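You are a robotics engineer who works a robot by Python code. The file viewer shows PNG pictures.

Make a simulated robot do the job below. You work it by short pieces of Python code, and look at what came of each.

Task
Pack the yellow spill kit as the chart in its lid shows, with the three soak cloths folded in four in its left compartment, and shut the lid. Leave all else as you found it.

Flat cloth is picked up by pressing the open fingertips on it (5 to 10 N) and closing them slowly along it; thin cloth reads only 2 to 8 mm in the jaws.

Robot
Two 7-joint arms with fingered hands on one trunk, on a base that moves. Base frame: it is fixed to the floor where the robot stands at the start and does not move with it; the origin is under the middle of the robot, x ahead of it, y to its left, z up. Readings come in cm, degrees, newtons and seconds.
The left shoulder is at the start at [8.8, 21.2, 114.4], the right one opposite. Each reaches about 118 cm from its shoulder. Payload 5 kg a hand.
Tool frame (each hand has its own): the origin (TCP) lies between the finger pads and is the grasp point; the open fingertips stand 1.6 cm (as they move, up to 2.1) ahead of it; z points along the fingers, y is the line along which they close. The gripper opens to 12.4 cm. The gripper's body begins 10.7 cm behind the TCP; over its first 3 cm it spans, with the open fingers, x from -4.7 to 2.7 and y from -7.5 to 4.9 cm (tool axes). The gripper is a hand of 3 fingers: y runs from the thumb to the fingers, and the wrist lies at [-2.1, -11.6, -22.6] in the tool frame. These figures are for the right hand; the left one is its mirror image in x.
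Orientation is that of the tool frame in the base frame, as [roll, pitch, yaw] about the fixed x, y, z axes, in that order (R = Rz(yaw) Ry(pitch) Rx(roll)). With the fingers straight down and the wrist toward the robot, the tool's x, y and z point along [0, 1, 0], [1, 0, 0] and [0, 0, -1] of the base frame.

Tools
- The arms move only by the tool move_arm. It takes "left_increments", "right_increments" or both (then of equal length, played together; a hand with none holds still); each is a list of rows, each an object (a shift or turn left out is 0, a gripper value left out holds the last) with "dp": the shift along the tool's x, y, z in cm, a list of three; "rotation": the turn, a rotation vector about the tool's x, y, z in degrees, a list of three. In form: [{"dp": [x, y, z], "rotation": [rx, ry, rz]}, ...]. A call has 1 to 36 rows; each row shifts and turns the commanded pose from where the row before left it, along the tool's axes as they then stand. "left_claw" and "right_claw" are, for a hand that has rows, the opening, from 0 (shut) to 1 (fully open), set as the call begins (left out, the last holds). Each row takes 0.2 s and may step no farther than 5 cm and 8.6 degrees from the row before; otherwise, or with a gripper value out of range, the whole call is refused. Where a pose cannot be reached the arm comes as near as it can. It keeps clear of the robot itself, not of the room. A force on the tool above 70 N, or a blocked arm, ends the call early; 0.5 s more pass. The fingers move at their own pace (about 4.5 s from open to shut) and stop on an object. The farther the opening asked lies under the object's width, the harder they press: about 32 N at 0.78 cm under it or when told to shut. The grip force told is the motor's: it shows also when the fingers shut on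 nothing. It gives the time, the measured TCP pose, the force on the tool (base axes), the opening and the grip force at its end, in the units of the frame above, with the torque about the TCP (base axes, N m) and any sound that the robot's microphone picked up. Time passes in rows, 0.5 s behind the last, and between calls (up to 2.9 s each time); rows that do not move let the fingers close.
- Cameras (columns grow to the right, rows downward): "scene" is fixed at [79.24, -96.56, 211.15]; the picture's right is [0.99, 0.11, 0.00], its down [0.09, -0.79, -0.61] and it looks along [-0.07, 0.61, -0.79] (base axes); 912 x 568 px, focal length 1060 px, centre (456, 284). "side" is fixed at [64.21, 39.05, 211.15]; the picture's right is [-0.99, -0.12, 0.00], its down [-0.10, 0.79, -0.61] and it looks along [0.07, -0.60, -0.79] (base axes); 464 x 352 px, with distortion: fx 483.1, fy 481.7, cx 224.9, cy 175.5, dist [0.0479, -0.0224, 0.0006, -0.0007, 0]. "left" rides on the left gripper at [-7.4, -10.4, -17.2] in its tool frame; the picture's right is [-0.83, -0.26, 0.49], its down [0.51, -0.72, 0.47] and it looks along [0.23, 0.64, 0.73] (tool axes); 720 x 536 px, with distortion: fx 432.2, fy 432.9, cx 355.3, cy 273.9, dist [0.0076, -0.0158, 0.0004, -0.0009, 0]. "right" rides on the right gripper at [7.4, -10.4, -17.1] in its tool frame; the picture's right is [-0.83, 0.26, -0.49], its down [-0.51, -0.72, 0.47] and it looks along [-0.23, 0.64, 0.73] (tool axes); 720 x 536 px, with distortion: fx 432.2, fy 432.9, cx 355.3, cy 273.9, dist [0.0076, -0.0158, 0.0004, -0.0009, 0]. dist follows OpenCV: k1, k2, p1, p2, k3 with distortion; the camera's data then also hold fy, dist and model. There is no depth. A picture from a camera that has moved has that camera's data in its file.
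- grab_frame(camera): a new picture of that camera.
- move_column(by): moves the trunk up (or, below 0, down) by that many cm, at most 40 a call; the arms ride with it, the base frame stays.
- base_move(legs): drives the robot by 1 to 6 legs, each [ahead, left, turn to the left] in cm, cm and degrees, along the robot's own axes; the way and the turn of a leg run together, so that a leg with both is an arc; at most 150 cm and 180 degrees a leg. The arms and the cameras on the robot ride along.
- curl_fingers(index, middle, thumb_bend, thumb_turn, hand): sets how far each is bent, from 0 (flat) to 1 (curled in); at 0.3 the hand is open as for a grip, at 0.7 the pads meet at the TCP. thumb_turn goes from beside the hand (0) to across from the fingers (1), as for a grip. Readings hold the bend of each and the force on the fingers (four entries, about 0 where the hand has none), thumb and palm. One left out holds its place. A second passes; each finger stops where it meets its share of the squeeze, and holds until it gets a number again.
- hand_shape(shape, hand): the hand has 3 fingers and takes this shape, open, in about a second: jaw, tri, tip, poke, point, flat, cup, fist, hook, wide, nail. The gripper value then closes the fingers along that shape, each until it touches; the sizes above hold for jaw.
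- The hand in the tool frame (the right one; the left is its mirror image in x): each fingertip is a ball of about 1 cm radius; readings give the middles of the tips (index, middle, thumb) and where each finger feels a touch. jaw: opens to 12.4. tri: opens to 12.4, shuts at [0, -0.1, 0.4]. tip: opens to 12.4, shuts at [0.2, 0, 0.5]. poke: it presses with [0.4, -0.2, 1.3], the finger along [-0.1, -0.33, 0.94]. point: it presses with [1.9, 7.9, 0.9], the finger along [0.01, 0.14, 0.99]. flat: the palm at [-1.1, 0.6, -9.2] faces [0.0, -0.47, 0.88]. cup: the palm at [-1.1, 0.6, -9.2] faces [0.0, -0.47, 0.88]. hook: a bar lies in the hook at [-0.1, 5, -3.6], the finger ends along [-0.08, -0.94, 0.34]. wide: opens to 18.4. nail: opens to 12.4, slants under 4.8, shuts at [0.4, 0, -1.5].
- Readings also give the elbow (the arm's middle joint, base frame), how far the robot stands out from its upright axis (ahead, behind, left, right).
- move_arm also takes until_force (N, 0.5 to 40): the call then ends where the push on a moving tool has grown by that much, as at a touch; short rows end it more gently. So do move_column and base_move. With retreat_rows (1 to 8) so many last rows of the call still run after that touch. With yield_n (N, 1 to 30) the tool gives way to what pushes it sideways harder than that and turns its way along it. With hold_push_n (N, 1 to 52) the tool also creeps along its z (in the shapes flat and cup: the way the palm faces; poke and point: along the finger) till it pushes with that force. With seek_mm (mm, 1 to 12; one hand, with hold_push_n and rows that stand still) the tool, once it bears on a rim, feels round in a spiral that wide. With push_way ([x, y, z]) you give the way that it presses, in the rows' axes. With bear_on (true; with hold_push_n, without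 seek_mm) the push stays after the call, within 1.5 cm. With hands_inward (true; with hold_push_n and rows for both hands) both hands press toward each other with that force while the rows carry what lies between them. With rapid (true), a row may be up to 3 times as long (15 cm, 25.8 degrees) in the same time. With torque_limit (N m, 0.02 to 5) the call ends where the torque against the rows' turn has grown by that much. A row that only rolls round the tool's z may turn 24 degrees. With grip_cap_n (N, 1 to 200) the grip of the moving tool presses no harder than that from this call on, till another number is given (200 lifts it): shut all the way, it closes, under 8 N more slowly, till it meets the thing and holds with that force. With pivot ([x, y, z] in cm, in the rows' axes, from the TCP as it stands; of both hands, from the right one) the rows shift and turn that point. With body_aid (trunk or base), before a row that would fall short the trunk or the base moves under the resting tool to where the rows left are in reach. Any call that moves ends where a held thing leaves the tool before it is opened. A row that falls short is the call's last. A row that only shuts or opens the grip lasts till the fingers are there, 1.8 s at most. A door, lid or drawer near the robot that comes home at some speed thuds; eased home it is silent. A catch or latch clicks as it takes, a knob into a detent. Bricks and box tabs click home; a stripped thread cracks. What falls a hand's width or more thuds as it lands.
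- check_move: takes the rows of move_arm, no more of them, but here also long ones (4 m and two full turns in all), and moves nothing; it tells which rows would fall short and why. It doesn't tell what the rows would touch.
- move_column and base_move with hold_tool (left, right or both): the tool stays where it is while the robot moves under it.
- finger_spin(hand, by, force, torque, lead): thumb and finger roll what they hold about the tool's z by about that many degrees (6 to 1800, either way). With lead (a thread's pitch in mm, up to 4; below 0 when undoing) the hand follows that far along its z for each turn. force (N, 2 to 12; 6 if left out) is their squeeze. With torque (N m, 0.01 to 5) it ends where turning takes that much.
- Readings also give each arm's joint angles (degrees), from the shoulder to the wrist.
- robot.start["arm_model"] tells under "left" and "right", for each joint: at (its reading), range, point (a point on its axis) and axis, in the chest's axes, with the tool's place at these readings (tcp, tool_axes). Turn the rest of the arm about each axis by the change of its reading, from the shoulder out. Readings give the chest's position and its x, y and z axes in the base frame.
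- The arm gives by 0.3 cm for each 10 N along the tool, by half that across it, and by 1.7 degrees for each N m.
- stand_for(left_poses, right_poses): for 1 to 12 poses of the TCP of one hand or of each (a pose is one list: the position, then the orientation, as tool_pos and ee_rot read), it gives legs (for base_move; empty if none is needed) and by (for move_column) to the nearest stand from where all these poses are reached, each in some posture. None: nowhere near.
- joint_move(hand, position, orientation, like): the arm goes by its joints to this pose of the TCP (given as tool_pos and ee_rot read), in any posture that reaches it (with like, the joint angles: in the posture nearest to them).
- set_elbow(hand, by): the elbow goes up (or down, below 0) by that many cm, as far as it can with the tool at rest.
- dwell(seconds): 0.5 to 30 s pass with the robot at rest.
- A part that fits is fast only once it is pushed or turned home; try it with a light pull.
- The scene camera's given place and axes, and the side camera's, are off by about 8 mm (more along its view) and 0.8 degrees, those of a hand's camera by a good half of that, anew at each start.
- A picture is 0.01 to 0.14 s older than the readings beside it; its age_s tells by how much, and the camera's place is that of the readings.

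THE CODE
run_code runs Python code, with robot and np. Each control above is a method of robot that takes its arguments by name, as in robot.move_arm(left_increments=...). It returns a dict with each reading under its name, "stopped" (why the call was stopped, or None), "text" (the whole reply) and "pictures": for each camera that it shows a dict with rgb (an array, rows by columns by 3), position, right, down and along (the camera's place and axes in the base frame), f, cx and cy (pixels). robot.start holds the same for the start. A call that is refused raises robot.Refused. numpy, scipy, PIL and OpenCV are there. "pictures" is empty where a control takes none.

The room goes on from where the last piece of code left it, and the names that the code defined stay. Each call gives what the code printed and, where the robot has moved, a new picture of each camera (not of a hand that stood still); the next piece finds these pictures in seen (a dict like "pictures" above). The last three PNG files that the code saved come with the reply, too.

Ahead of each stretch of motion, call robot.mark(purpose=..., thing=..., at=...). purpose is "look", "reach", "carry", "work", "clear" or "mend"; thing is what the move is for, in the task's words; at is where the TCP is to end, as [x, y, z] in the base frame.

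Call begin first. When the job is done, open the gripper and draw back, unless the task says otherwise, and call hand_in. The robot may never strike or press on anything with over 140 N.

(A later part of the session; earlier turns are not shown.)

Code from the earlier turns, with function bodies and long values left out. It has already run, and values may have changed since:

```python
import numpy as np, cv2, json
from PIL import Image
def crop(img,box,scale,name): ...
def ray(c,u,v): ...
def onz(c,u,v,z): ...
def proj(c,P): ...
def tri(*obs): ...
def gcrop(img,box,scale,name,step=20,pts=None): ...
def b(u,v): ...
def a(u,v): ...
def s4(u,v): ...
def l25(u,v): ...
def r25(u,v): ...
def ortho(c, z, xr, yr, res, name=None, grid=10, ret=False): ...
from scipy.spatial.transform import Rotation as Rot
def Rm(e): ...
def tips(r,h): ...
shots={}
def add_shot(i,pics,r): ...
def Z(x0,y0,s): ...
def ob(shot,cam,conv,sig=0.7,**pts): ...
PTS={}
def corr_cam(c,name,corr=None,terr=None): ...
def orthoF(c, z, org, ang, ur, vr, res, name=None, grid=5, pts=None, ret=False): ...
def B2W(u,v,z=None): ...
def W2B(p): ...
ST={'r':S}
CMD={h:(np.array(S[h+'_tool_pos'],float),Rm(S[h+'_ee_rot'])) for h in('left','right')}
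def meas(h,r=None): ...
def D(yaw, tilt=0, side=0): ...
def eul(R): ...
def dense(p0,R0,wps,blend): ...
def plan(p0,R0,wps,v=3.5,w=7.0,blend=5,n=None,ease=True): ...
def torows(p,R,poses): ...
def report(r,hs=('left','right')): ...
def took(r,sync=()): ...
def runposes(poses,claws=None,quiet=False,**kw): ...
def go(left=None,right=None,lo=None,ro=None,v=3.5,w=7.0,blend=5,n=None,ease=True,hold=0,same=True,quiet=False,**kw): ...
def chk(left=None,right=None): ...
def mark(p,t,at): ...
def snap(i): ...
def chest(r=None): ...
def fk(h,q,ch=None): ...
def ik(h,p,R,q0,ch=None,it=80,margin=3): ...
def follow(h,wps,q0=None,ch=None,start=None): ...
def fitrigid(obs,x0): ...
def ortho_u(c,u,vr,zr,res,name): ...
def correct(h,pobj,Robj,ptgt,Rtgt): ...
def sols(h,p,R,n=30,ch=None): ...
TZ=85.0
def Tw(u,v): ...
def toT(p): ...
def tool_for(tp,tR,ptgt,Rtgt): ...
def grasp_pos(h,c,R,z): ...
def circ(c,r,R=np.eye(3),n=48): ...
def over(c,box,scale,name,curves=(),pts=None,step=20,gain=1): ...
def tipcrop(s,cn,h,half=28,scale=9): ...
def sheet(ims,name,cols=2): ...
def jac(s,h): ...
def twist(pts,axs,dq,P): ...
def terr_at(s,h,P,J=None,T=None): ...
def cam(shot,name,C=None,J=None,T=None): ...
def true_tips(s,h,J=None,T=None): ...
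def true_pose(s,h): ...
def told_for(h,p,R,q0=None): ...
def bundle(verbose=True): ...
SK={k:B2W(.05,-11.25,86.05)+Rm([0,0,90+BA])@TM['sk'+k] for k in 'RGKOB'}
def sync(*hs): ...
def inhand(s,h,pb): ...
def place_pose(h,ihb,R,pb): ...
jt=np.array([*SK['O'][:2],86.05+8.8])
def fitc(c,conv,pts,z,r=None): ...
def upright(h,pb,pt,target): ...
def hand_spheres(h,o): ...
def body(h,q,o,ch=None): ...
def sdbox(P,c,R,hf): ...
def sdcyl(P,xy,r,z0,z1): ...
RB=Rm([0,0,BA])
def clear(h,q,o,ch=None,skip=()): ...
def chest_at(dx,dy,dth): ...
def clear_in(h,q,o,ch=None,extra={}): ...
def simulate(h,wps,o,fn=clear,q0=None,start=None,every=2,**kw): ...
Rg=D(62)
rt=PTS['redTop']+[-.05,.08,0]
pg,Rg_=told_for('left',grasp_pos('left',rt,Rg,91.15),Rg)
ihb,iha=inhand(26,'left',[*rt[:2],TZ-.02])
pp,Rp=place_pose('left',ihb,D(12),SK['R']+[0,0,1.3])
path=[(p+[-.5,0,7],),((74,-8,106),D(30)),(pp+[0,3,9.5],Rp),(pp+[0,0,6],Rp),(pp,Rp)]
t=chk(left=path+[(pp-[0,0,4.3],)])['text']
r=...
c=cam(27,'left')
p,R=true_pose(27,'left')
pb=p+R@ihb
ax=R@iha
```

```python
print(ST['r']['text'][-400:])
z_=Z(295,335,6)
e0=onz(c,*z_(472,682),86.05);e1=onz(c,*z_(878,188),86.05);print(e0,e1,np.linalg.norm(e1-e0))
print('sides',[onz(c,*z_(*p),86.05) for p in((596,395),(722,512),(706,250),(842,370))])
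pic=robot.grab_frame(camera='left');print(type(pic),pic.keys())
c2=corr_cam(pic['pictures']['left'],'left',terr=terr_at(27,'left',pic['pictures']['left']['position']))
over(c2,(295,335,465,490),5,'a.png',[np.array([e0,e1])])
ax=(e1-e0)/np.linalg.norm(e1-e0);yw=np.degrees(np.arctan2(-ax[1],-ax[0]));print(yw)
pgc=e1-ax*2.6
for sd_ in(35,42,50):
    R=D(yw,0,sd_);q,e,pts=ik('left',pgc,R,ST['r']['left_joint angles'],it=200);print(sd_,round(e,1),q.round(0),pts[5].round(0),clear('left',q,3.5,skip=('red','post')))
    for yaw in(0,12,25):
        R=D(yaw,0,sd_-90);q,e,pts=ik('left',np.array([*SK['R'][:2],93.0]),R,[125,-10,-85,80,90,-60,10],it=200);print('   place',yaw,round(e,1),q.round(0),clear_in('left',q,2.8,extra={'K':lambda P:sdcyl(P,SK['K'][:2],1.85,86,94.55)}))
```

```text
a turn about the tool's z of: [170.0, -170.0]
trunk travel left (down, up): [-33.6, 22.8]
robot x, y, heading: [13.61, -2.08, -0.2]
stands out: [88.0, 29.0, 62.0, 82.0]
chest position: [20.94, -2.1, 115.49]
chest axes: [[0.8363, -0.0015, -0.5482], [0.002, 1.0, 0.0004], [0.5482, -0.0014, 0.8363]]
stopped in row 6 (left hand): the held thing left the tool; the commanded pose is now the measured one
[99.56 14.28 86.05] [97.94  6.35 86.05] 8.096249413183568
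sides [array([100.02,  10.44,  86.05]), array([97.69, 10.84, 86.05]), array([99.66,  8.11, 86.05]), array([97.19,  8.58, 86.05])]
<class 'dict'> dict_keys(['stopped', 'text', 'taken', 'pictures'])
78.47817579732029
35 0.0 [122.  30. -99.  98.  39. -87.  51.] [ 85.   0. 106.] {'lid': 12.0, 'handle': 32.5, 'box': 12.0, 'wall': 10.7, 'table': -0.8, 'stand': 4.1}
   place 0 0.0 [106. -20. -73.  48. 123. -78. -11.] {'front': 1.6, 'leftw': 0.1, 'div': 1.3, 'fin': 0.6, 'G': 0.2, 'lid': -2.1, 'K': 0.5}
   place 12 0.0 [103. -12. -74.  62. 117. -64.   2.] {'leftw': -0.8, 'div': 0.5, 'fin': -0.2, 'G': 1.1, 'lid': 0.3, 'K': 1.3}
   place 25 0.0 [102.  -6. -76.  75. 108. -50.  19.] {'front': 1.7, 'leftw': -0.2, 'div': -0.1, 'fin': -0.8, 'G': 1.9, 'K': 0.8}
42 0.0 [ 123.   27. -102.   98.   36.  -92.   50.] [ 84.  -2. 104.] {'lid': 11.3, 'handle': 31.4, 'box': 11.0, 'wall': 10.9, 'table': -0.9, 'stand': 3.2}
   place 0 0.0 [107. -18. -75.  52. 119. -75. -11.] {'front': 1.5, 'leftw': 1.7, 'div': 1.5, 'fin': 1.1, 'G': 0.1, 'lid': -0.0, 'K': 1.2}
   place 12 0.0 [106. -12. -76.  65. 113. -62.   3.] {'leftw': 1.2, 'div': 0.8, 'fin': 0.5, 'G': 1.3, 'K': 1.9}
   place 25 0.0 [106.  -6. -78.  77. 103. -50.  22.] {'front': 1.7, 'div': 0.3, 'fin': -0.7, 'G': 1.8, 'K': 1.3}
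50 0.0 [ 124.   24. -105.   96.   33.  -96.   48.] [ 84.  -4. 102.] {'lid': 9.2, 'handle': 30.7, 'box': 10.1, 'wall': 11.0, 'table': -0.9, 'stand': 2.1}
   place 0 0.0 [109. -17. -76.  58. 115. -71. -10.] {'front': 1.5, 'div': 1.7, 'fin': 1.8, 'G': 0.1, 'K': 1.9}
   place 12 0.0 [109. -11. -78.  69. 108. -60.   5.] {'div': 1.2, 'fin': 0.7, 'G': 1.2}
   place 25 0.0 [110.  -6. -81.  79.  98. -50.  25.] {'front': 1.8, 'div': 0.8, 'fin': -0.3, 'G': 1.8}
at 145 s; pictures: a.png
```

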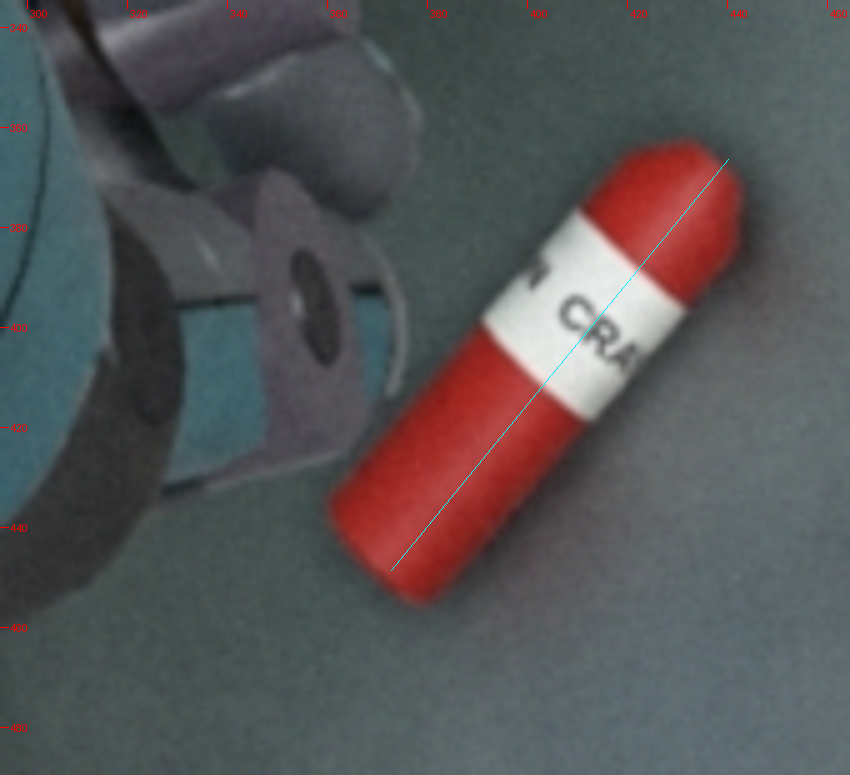

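```python
z_=Z(295,335,5)
e0=onz(c2,*z_(374,558),86.15);e1=onz(c2,*z_(717,165),86.15);ax=(e1-e0)/np.linalg.norm(e1-e0);yw=np.degrees(np.arctan2(-ax[1],-ax[0]));print(e0,e1,yw)
pgc=e1-ax*2.7
mark('mend','red crayon',pgc)
r=took(robot.hand_shape(shape='tip',hand='left'),('left',));print(r['left_fingertips'],r['left_opening'],r['left_bend'])
Rg=D(yw,0,48)
pg,Rg_=told_for('left',pgc-Rg@np.array([-.2,0,.5]),Rg)
r=go(left=[(pg+[0,0,4.0]-2*Rg[:,2],Rg_)],lo=4.6,v=1.6,w=3.8);sync('left')
print(r['left_fingertips'],r['left_bend'])
```

```text
[99.87 14.27 86.15] [98.02  6.52 86.15] 76.59476812533535
[[-0.2, 7.01, 0.23], [1.22, -0.49, -5.59], [-0.08, -6.84, 0.35]] 11.26 [0.31, 0.92, 0.33, 0.97]
left pos [98.31  7.73 91.99] rot [180.  -48.   77.1] F [ 0.5 -0.5 -0.8] T [ 0.14 -0.01  0.08] open 4.65 grip 0.1 elb [ 68.  36. 117.] q [ 128.   25. -103.   98.   37.  -96.   46.]
  | left joints allow a turn about the tool's z of: [160.0, -90.0]
[[0.01, 3.33, 0.45], [1.33, -0.36, -5.5], [0.01, -3.44, 0.43]] [0.54, 0.93, 0.55, 1.0]
at 150 s; pictures: scene, left, side
```

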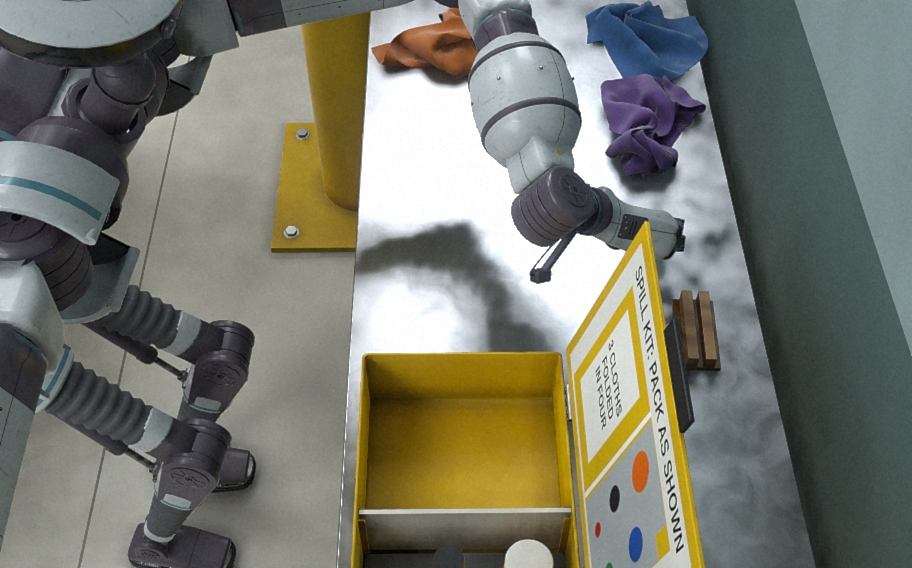

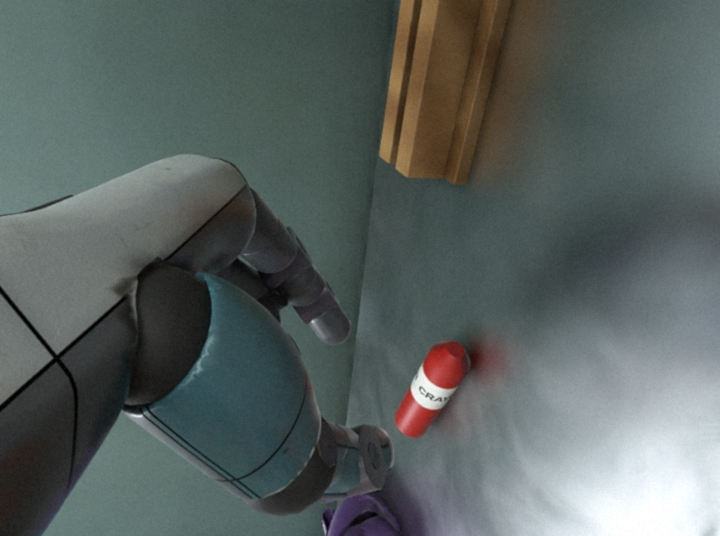

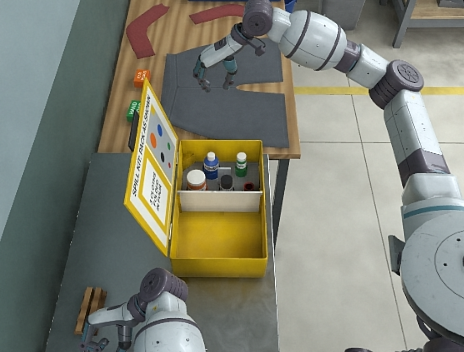

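```python
snap(28);c=cam(28,'left')
Rax=np.stack([np.cross([0,0,1.],ax),[0,0,1.],ax],1)
over(c,(370,320,500,450),7,'a.png',[circ(e0,1.15,Rax),circ(e1,.5,Rax),circ(e1-ax*1.0,1.15,Rax),circ(pgc,1.15,Rax)],gain=1.3,step=10)
```

```text
at 150 s; pictures: a.png
```

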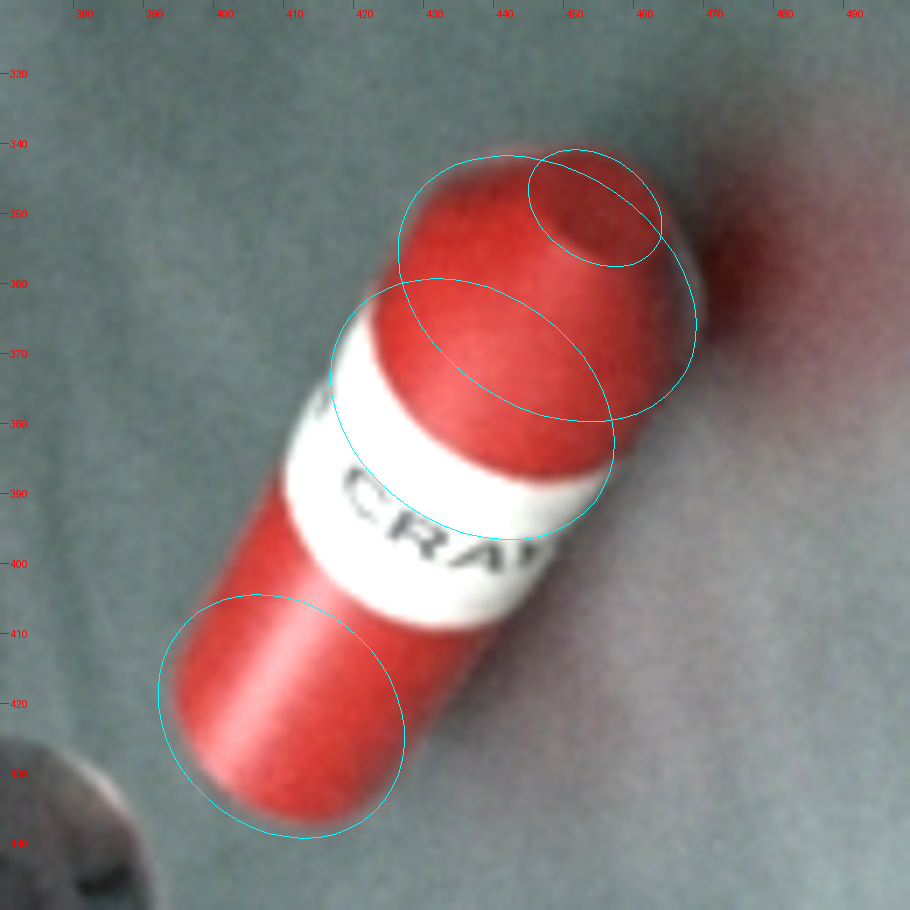

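```python
pg,Rg_=told_for('left',pgc-Rg@np.array([-.05,0,.45]),Rg)
r=go(left=[(pg+[0,0,2.0],Rg_),(pg+[0,0,.9],Rg_)],lo=3.9,v=1.3,blend=1,quiet=True)
r=go(left=[(pg+[0,0,-.1],Rg_)],v=.25,ease=False,until_force=2)
print(tips(r,'left'))
```

```text
STOPPED: stopped in row 4 (left hand): the force on the tool changed by as much as was asked; the commanded pose now lies on the row's line, as far along as the tool got
left pos [98.73  9.1  86.48] rot [-180.   -48.1   76.7] F [ 0.7 -0.1 -0.2] T [ 0.11 -0.03  0.08] open 3.89 grip 0.0 elb [ 68.  36. 114.] q [ 124.   25. -105.   98.   34.  -93.   48.]
  | left joints allow a turn about the tool's z of: [170.0, -100.0] | stopped in row 4 (left hand): the force on the tool changed by as much as was asked; the commanded pose now lies on the row's line, as far along as the tool got
[[101.63   8.77  86.1 ]
 [ 97.55   5.89  91.27]
 [ 95.74   9.93  86.28]]
at 153 s; pictures: scene, left, side
```

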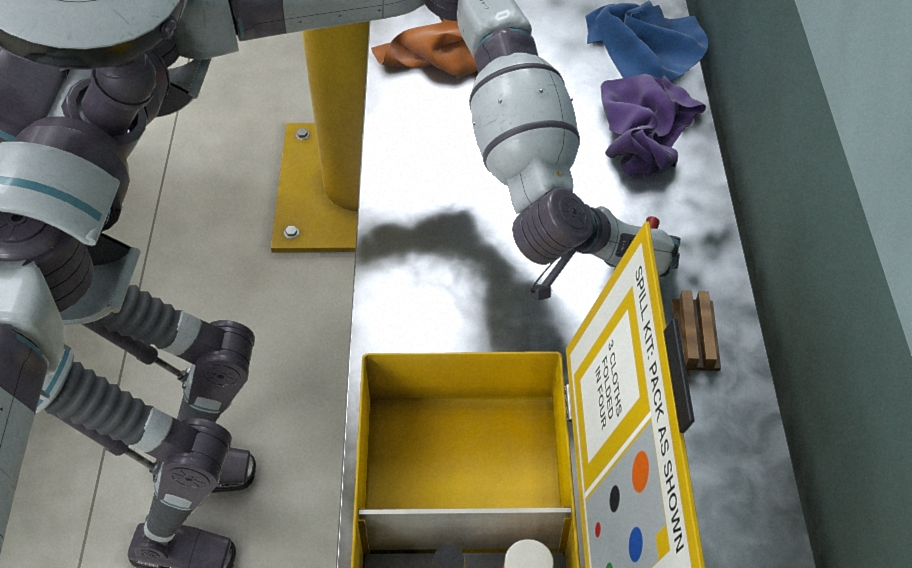

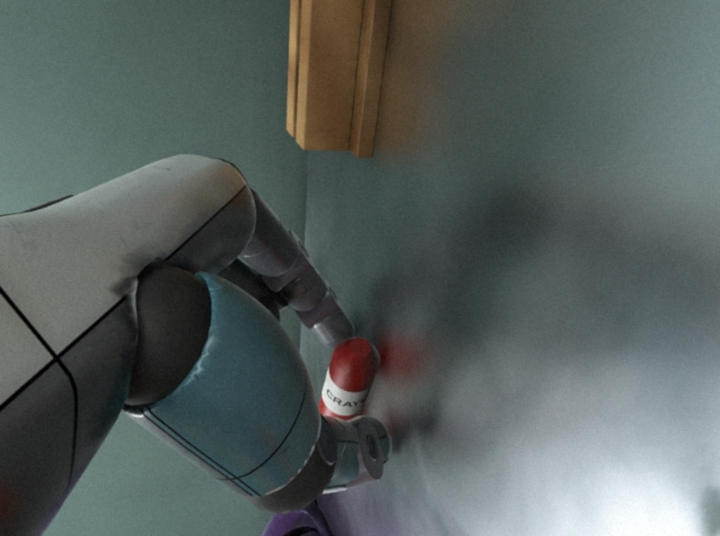

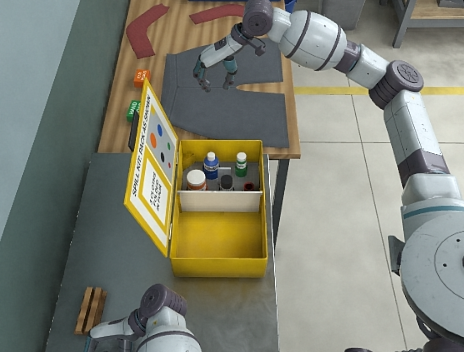

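```python
r=go(left=[],n=3,lo=0,grip_cap_n=7)
print(r['left_fingertips'],r['left_finger forces'],tips(r,'left'))
snapr=r
if r['left_opening']>1.2 and r['left_finger_force']>3:
    p,R=CMD['left']
    r=go(left=[(p+[0,0,5],),(p+[-6,0,11],D(60,0,20))],v=1.5,w=4.5,blend=3)
    print(r['left_fingertips'],r['left_finger forces'])
```

```text
left pos [98.8   9.1  86.59] rot [179.9 -48.2  76.8] F [ 1.7 -0.4  2.1] T [ 0.12 -0.03  0.11] open 1.71 grip 6.9 elb [ 68.  36. 114.] q [ 124.   25. -105.   98.   34.  -93.   48.]
  | left joints allow a turn about the tool's z of: [170.0, -100.0]
[[-0.13, 1.65, 0.52], [1.3, -0.59, -6.82], [-0.01, -2.03, 0.34]] [9.3, 0.0, 0.0, 0.0, 6.4, 0.0] [[100.48   9.01  86.15]
 [ 97.25   5.13  92.1 ]
 [ 96.88   9.81  86.35]]
left pos [92.73  9.14 97.46] rot [-180.  -20.   60.] F [ 0.6 -0.6 -0.7] T [0.09 0.08 0.03] open 1.74 grip 3.1 elb [ 60.  49. 117.] q [127.  44. -89. 111.  57. -74.  36.]
  | left joints allow a turn about the tool's z of: [200.0, -140.0]
[[-0.13, 1.65, 0.52], [1.25, -0.36, -6.76], [-0.05, -2.21, 0.32]] [3.2, 0.0, 0.0, 0.1, 3.2, 0.0]
at 158 s; pictures: scene, left, side
```

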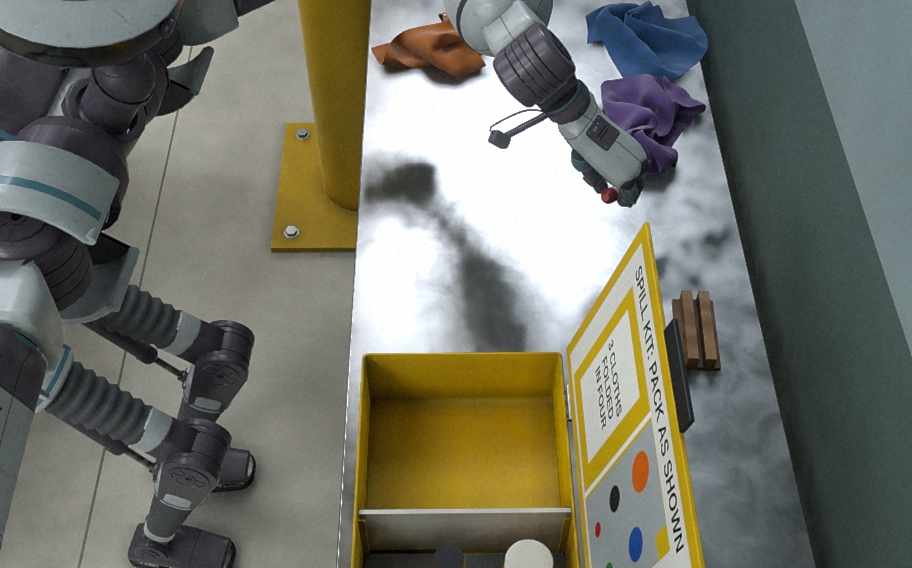

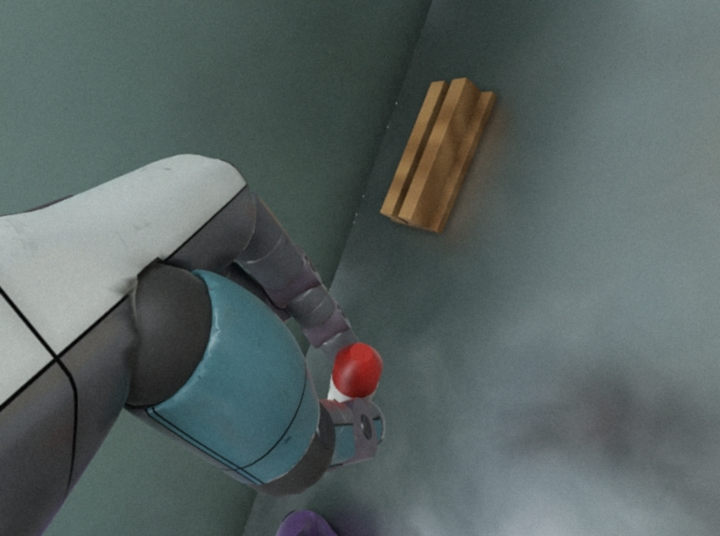

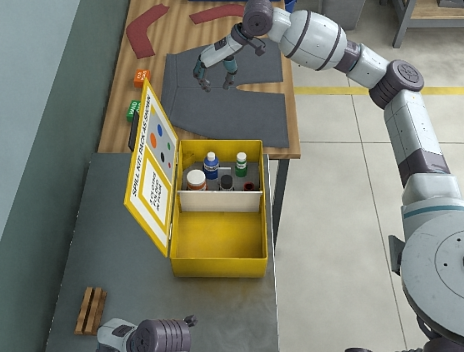

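```python
snap(29);sync('left')
mark('carry','red crayon',[*SK['R'][:2],92.5])
path=[((78,2,102),D(30,0,-15)),((67,-12,105),D(10,0,-38))]
simulate('left',path,2,skip=('red',))
r=go(left=path,v=2.2,w=4.5,blend=6);sync('left')
print(r['left_fingertips'],r['left_finger forces'])
```

```text
{'ik': (np.float64(-0.0), [92.0, 9.0, 98.0])} q [117.  33. -74. 107. 126. -68.   4.] elb [ 65.  42. 111.]
left pos [ 67.02 -11.96 105.03] rot [179.9  37.7  10. ] F [ 0.5 -0.1 -0.2] T [ 0.04  0.06 -0.07] open 1.79 grip 3.0 elb [ 65.  42. 111.] q [117.  33. -73. 107. 126. -68.   4.]
  | left joints allow a turn about the tool's z of: [110.0, -200.0]
[[-0.16, 1.66, 0.49], [1.25, -0.47, -6.52], [-0.04, -2.09, 0.26]] [3.2, 0.0, 0.1, 0.0, 3.2, 0.1]
at 162 s; pictures: scene, left, side
```

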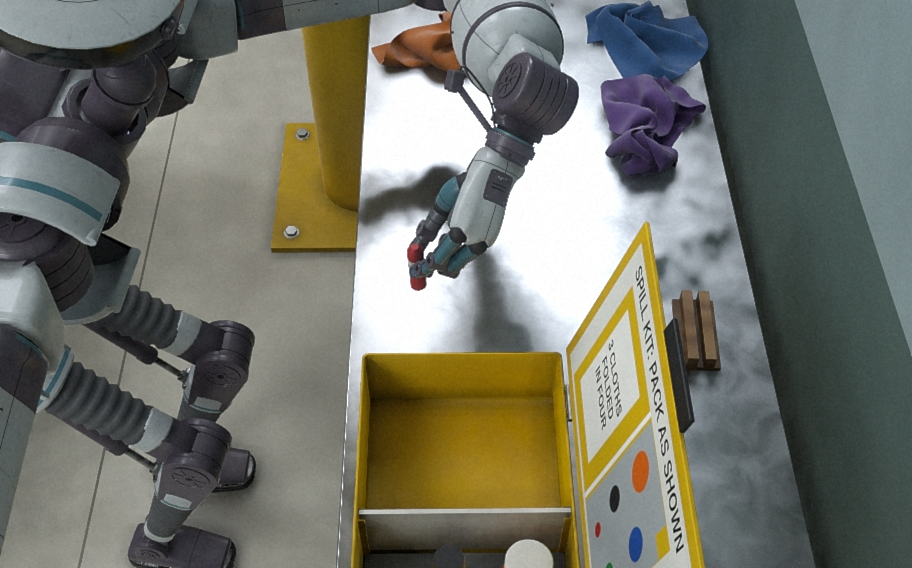

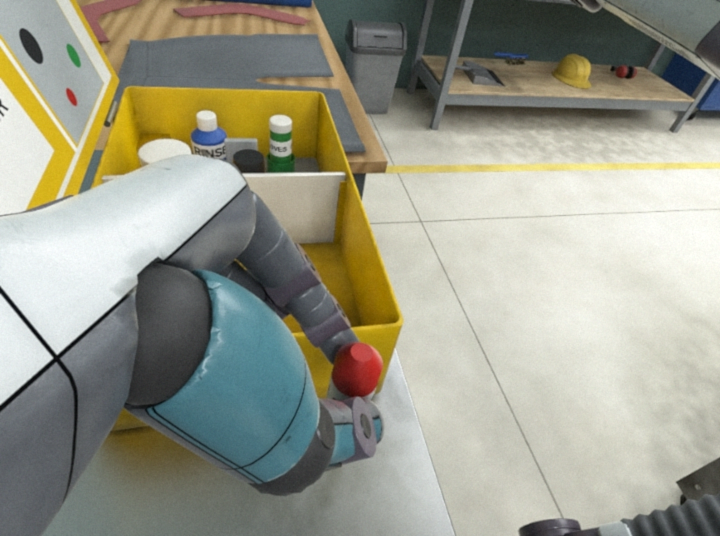

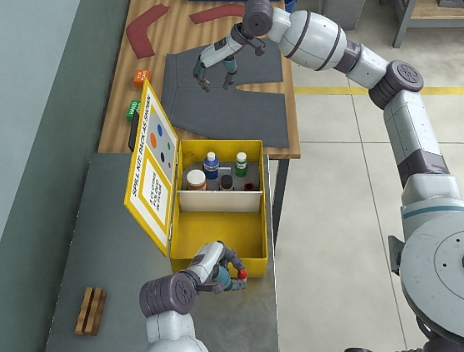

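```python
snap(30)
gcrop(seen['scene']['rgb'],(395,235,445,300),10,'t1.png',10);gcrop(seen['side']['rgb'],(225,255,265,305),13,'t2.png',10)
gcrop(seen['left']['rgb'],(305,325,405,435),6,'t3.png',10)
sheet([Image.open(f't{i}.png') for i in(1,2,3)],'a.png',3)
```

```text
cell 600 660
at 162 s; pictures: t2.png, t3.png, a.png
```

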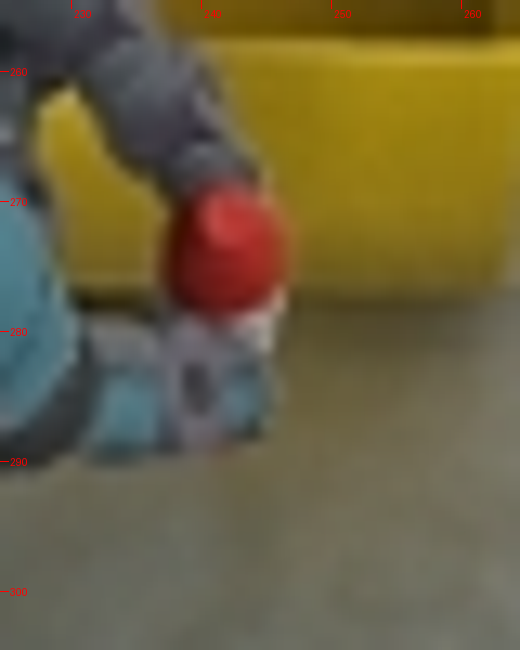

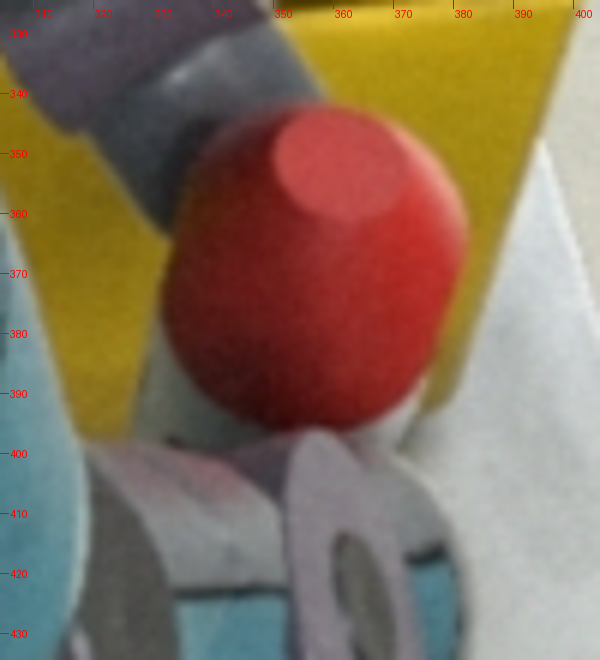

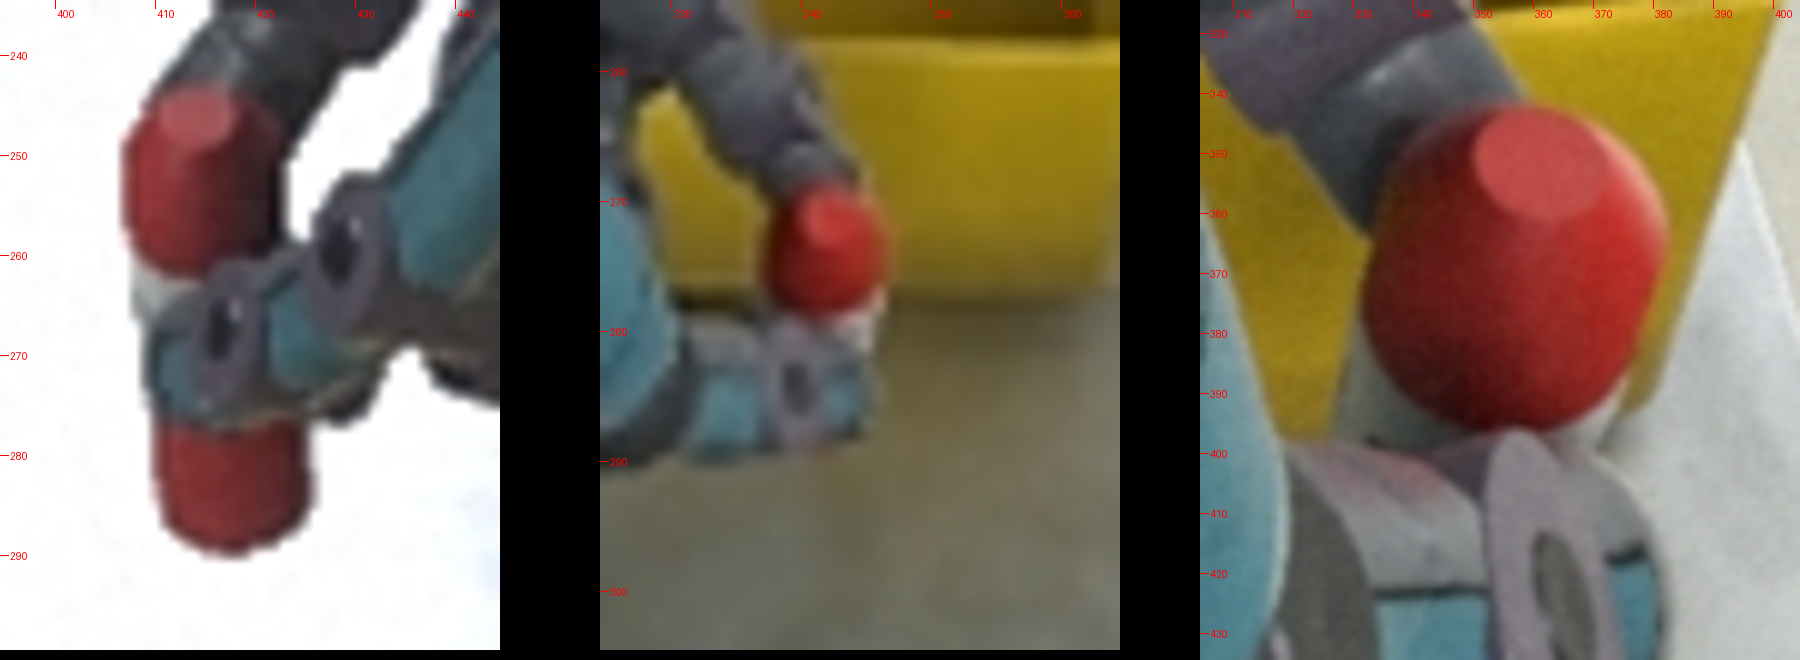

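```python
SCn,SDn,Ln=cam(30,'scene'),cam(30,'side'),cam(30,'left')
zs_=Z(395,235,10)
top,err=tri((SCn,*zs_(195,117)),(SDn,*Z(225,255,13)(227,218)),(Ln,*Z(305,325,6)(340,164)));print(top,err)
o,d=ray(SCn,*zs_(234,492));ts=np.linspace(120,170,5001);Ps=o+d*ts[:,None];k=np.abs(np.linalg.norm(Ps-top,axis=1)-8.1)+(Ps[:,2]>top[2]-4)*9;bot=Ps[k.argmin()];print(bot,(top-bot)/8.1)
tt=true_tips(30,'left');print(tt,(tt[0]+tt[2])/2, top+(bot-top)*np.dot((tt[0]+tt[2])/2-top,bot-top)/8.1**2)
p,R=true_pose(30,'left');ihb=R.T@(bot-p);iht=R.T@(top-p)
a_=(top-bot)/np.linalg.norm(top-bot);axr=np.cross(a_,[0,0,1.]);dR=Rot.from_rotvec(axr/np.linalg.norm(axr)*np.arcsin(np.linalg.norm(axr))).as_matrix()
pp,Rp=place_pose('left',ihb,dR@R,SK['R']+[0,0,1.0]);print(pp,eul(Rp))
path=[(pp+[0,6,10],Rp),(pp+[0,0,7],Rp),(pp,Rp)]
KK={'K':lambda P:sdcyl(P,SK['K'][:2],1.85,86,94.55)}
simulate('left',path+[(pp-[0,0,3.7],)],2.6,fn=clear_in,extra=KK);chk(left=path+[(pp-[0,0,3.7],)])
```

```text
[ 66.26 -11.96 107.29] [0.03, 0.02, 0.05]
[ 66.55 -11.73  99.2 ] [-0.04 -0.03  1.  ]
[[ 66.72 -13.77 104.73]
 [ 71.66 -10.72 109.41]
 [ 66.29 -10.04 104.83]] [ 66.51 -11.9  104.78] [ 66.35 -11.89 104.78]
[ 68.18 -50.29  95.6 ] [178.28  39.95   9.  ]
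{'ik': (np.float64(-0.0), [67.0, -13.0, 105.0]), 'fin': (0.3, [68.0, -50.0, 92.0]), 'G': (0.7, [68.0, -50.0, 92.0]), 'div': (0.7, [68.0, -50.0, 92.0]), 'K': (1.2, [68.0, -50.0, 92.0])} q [112. -11. -83.  66. 117. -57.  -2.] elb [ 68.   6. 106.]
every row is in reach
left fingertips at the last pose, as now bent (base frame): [[67.9, -52.1, 91.7], [73.1, -49.0, 96.1], [67.5, -48.3, 91.6]]
at 162 s; pictures: scene, side
```

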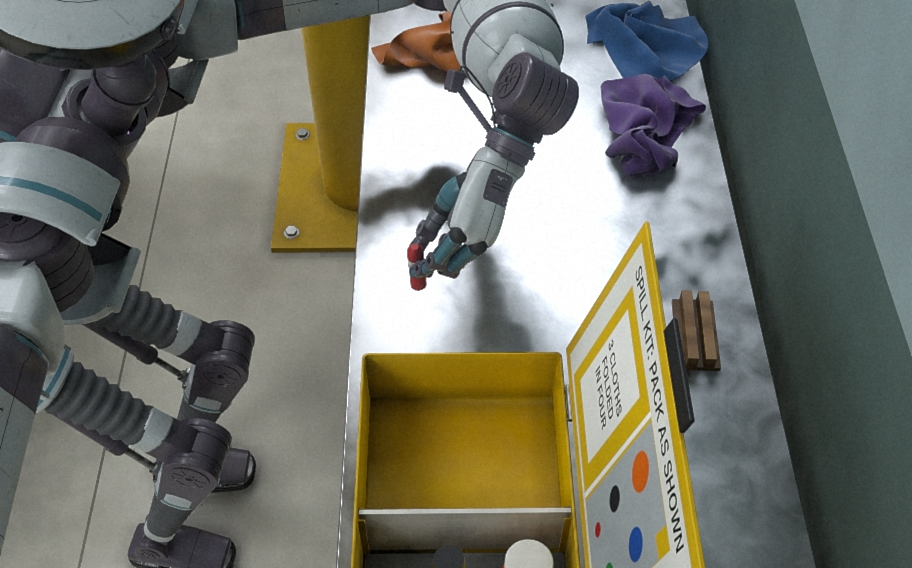

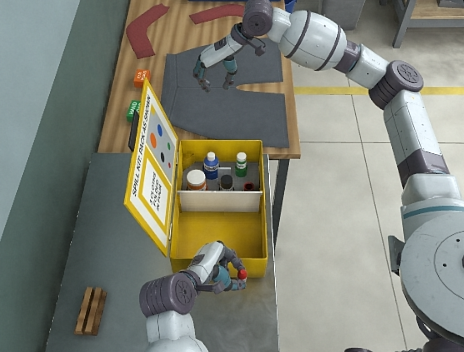

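```python
r=go(left=path,v=2.6,w=4.5,blend=3);sync('left')
print(r['left_fingertips'],r['left_finger forces'])
```

```text
left pos [ 68.11 -50.34  95.53] rot [178.4  40.2   9. ] F [0.2 0.1 0.1] T [ 0.05 -0.02 -0.02] open 1.71 grip 2.7 elb [ 69.   7. 111.] q [119. -11. -88.  67. 126. -55.  -2.]
  | left joints allow a turn about the tool's z of: [40.0, -90.0]
[[-0.16, 1.66, 0.49], [1.25, -0.47, -6.52], [-0.07, -2.19, 0.26]] [3.2, 0.0, 0.0, 0.0, 3.3, 0.1]
at 167 s; pictures: scene, left, side
```

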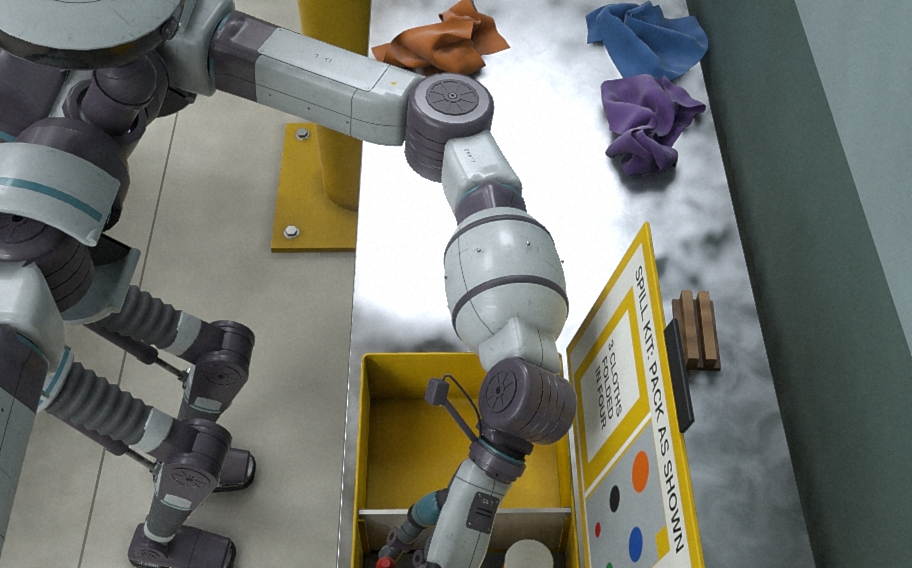

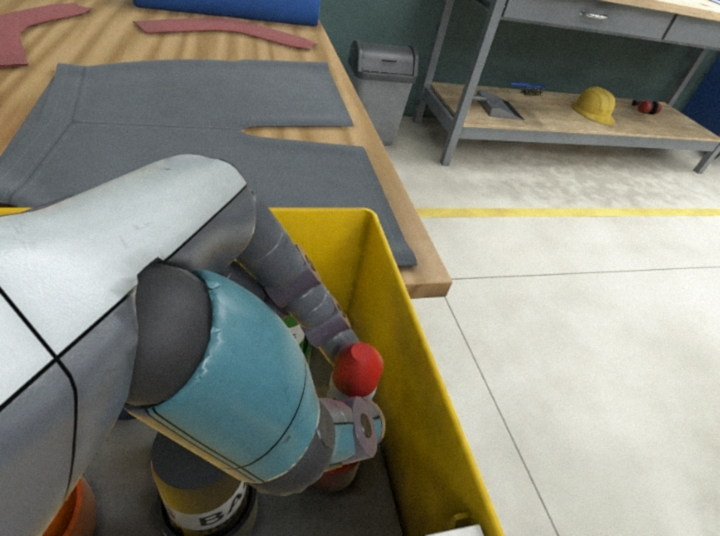

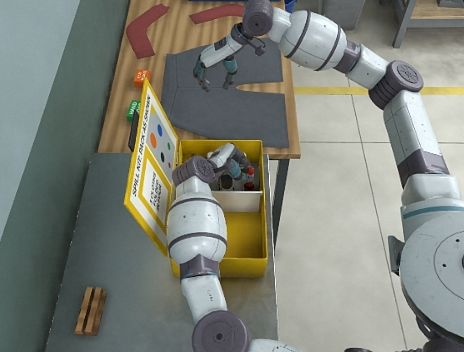

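```python
snap(31);p,R=true_pose(31,'left');pb=p+R@ihb;pt=p+R@iht;print(W2B(pb),W2B(pt),W2B(SK['R']))
cv=[circ(SK['R'],1.68),circ(pb,1.1),circ(pt,.5)]
over(cam(31,'left'),(295,325,415,475),4.4,'t1.png',cv+[circ(SK['G'],2.0)],gain=1.3)
over(cam(31,'scene'),(365,520,415,568),12,'t2.png',cv,gain=1.5,step=10)
over(cam(31,'side'),(228,155,272,200),14,'t3.png',cv,gain=1.8,step=10)
sheet([Image.open(f't{i}.png') for i in(1,2,3)],'a.png',3)
import os
for i in(1,2,3): os.remove(f't{i}.png')
```

```text
[-8.99 -8.33 89.74] [-8.95 -8.34 97.84] [-8.87 -8.3  88.83]
cell 616 660
at 167 s; pictures: a.png
```

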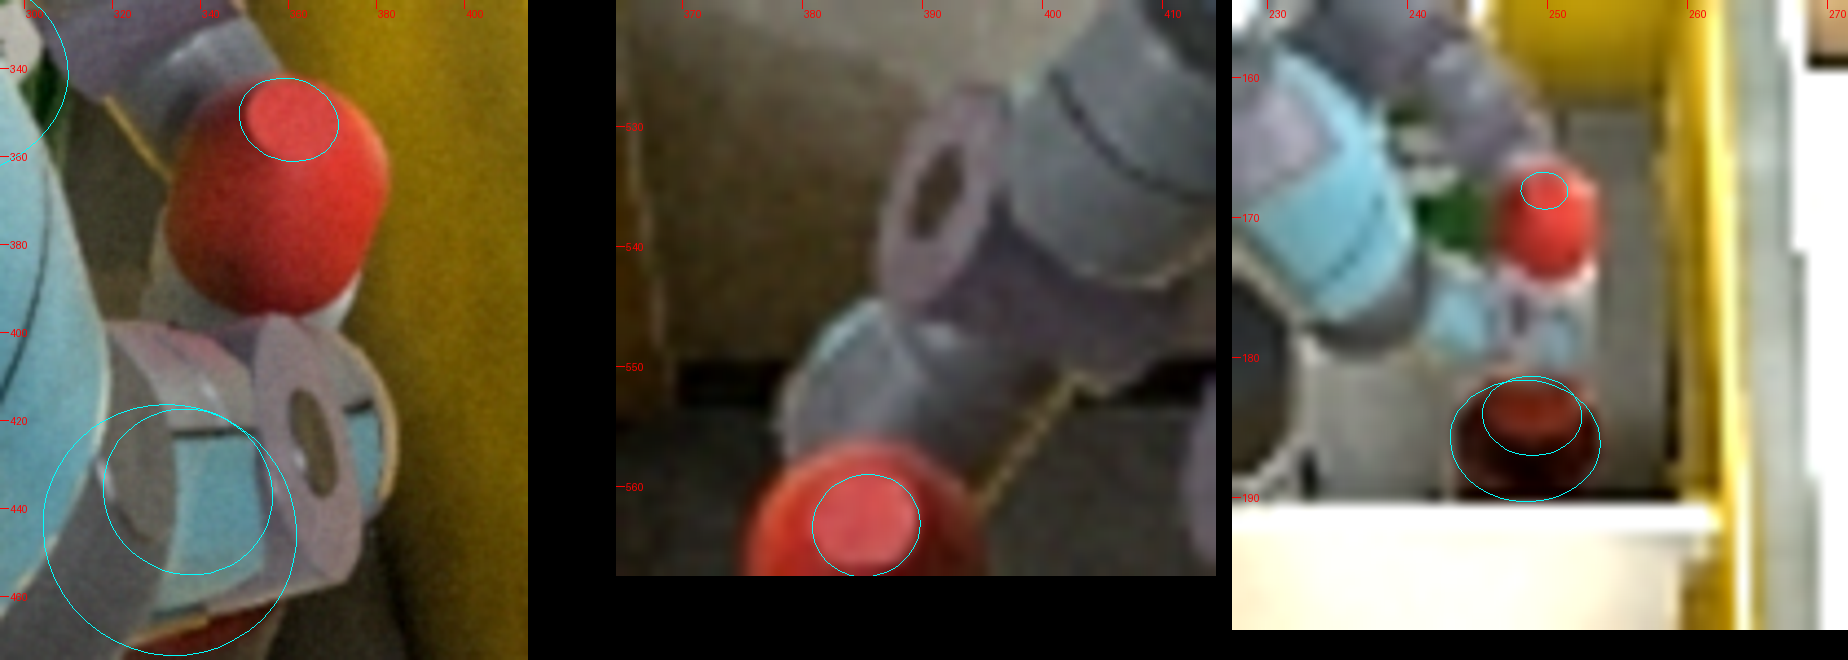

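```python
p=CMD['left'][0]+RB@np.array([.1,.17,0])
r=go(left=[(p+[0,0,-.4],),(p+[0,0,-3.3],)],v=.3,blend=.1,ease=False,until_force=2)
print(r['left_fingertips'],r['left_finger forces'])
```

```text
left pos [ 68.13 -50.19  92.45] rot [178.3  40.    8.8] F [-0.1 -0.6  1.4] T [ 0.01 -0.05 -0.12] open 1.57 grip 6.4 elb [ 69.   7. 108.] q [116. -11. -88.  66. 124. -54.  -4.]
  | left joints allow a turn about the tool's z of: [40.0, -90.0]
[[-0.1, 1.65, 0.58], [1.25, -0.43, -6.58], [0.09, -2.12, 0.4]] [4.3, 2.0, 0.0, 0.0, 4.3, 0.0]
at 170 s; pictures: scene, left, side
```

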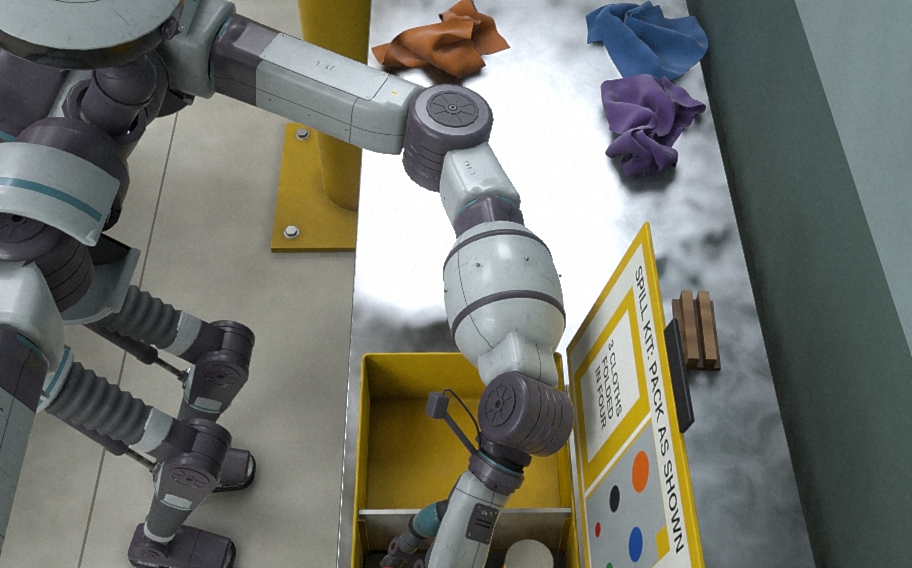

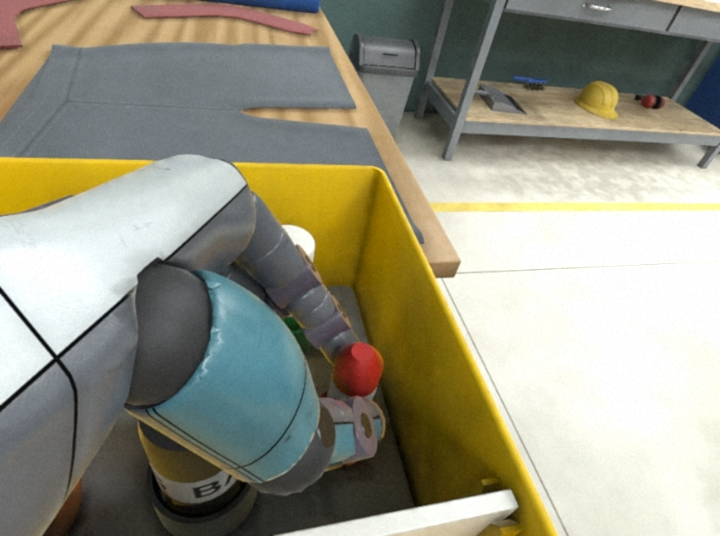

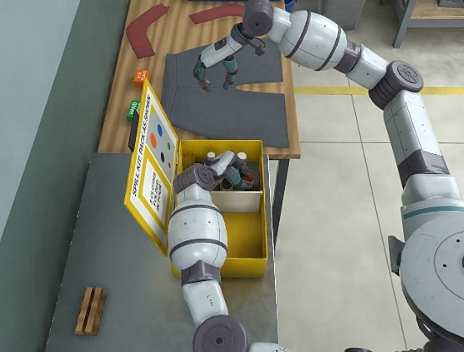

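```python
p,R=CMD['left']
mark('clear','red crayon',p+[0,4,12])
r=go(left=[],lo=3.1,n=2,quiet=True)
r=go(left=[(p+[0.3,0,8],),((70,-25,108),D(35,0,-10))],v=3,w=6,blend=4);sync('left')
```

```text
left pos [ 70.01 -24.92 108.05] rot [179.7  10.3  35. ] F [-0.2 -0.1 -0.4] T [ 0.01 -0.01  0.01] open 2.88 grip 0.1 elb [ 64.  32. 136.] q [ 152.   20. -100.  112.   97.  -45.   45.]
  | left joints allow a turn about the tool's z of: [190.0, -160.0]
at 175 s; pictures: scene, left, side
```

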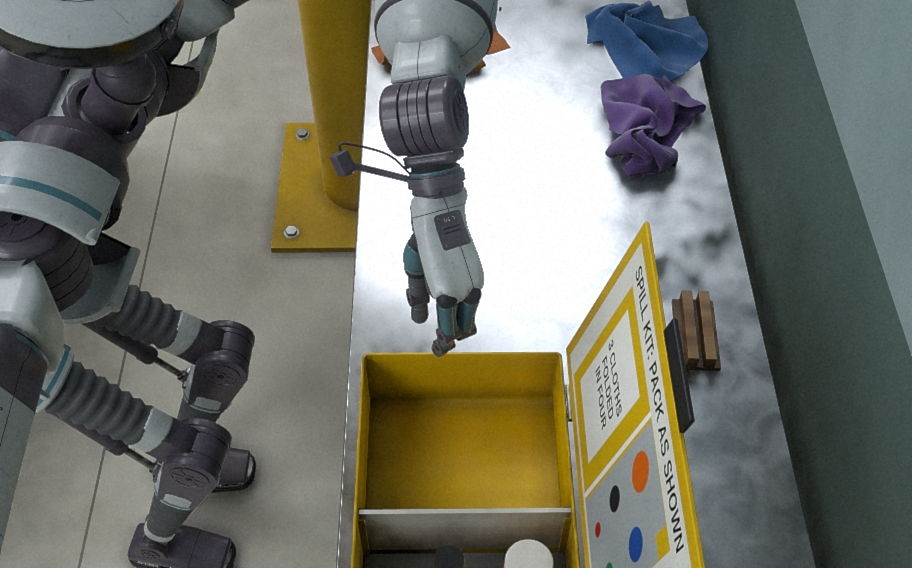

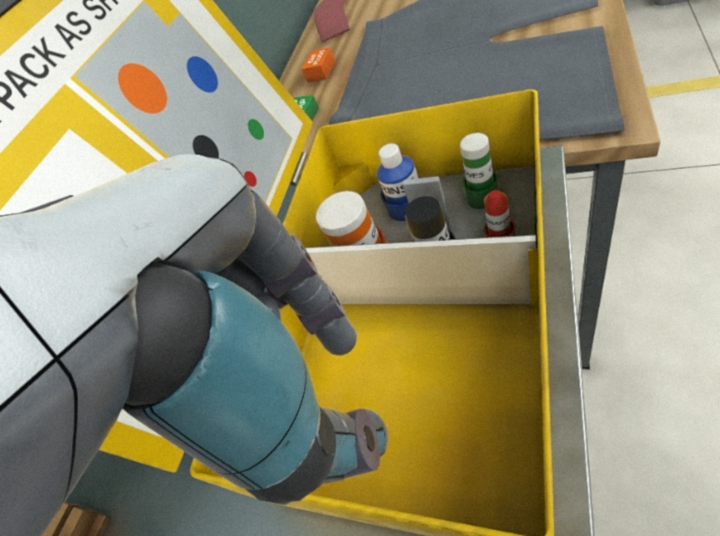

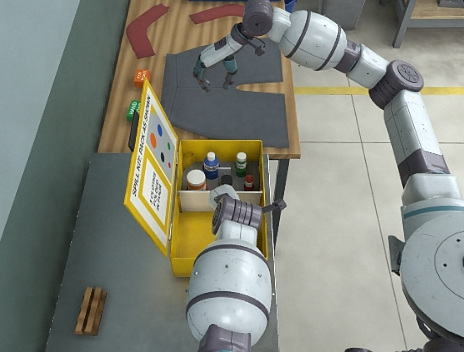

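```python
snap(32)
def avg(camname,n=6):
    ims=[robot.grab_frame(camera=camname)['pictures'][camname] for _ in range(n)]
    d=dict(ims[0]);d['rgb']=np.mean([i['rgb'].astype(float) for i in ims],0).round().astype(np.uint8);return d
base_=np.mean([shots[s]['pics']['scene']['rgb'].astype(float) for s in(5,9,10,13,14,15,16,19,20)],0).astype(np.uint8)
gcrop(np.clip(255*(base_/255.)**.75,0,255).astype(np.uint8),(360,0,530,100),8,'a.png',10)
gcrop(np.clip(255*(base_/255.)**.7,0,255).astype(np.uint8),(575,0,725,190),7,'b.png',10)
cv=[circ([*SK['R'][:2],86.05+8.1],.5),circ([*SK['K'][:2],86.05+8.45],1.8),circ([*SK['G'][:2],86.05+8.37],1.45),circ([*SK['B'][:2],86.05+8.9],1.15),circ(jt,2.7)]
over(cam(32,'left'),(360,0,720,400),2.5,'c.png',cv)
```

```text
at 175 s; pictures: a.png, b.png, c.png
```

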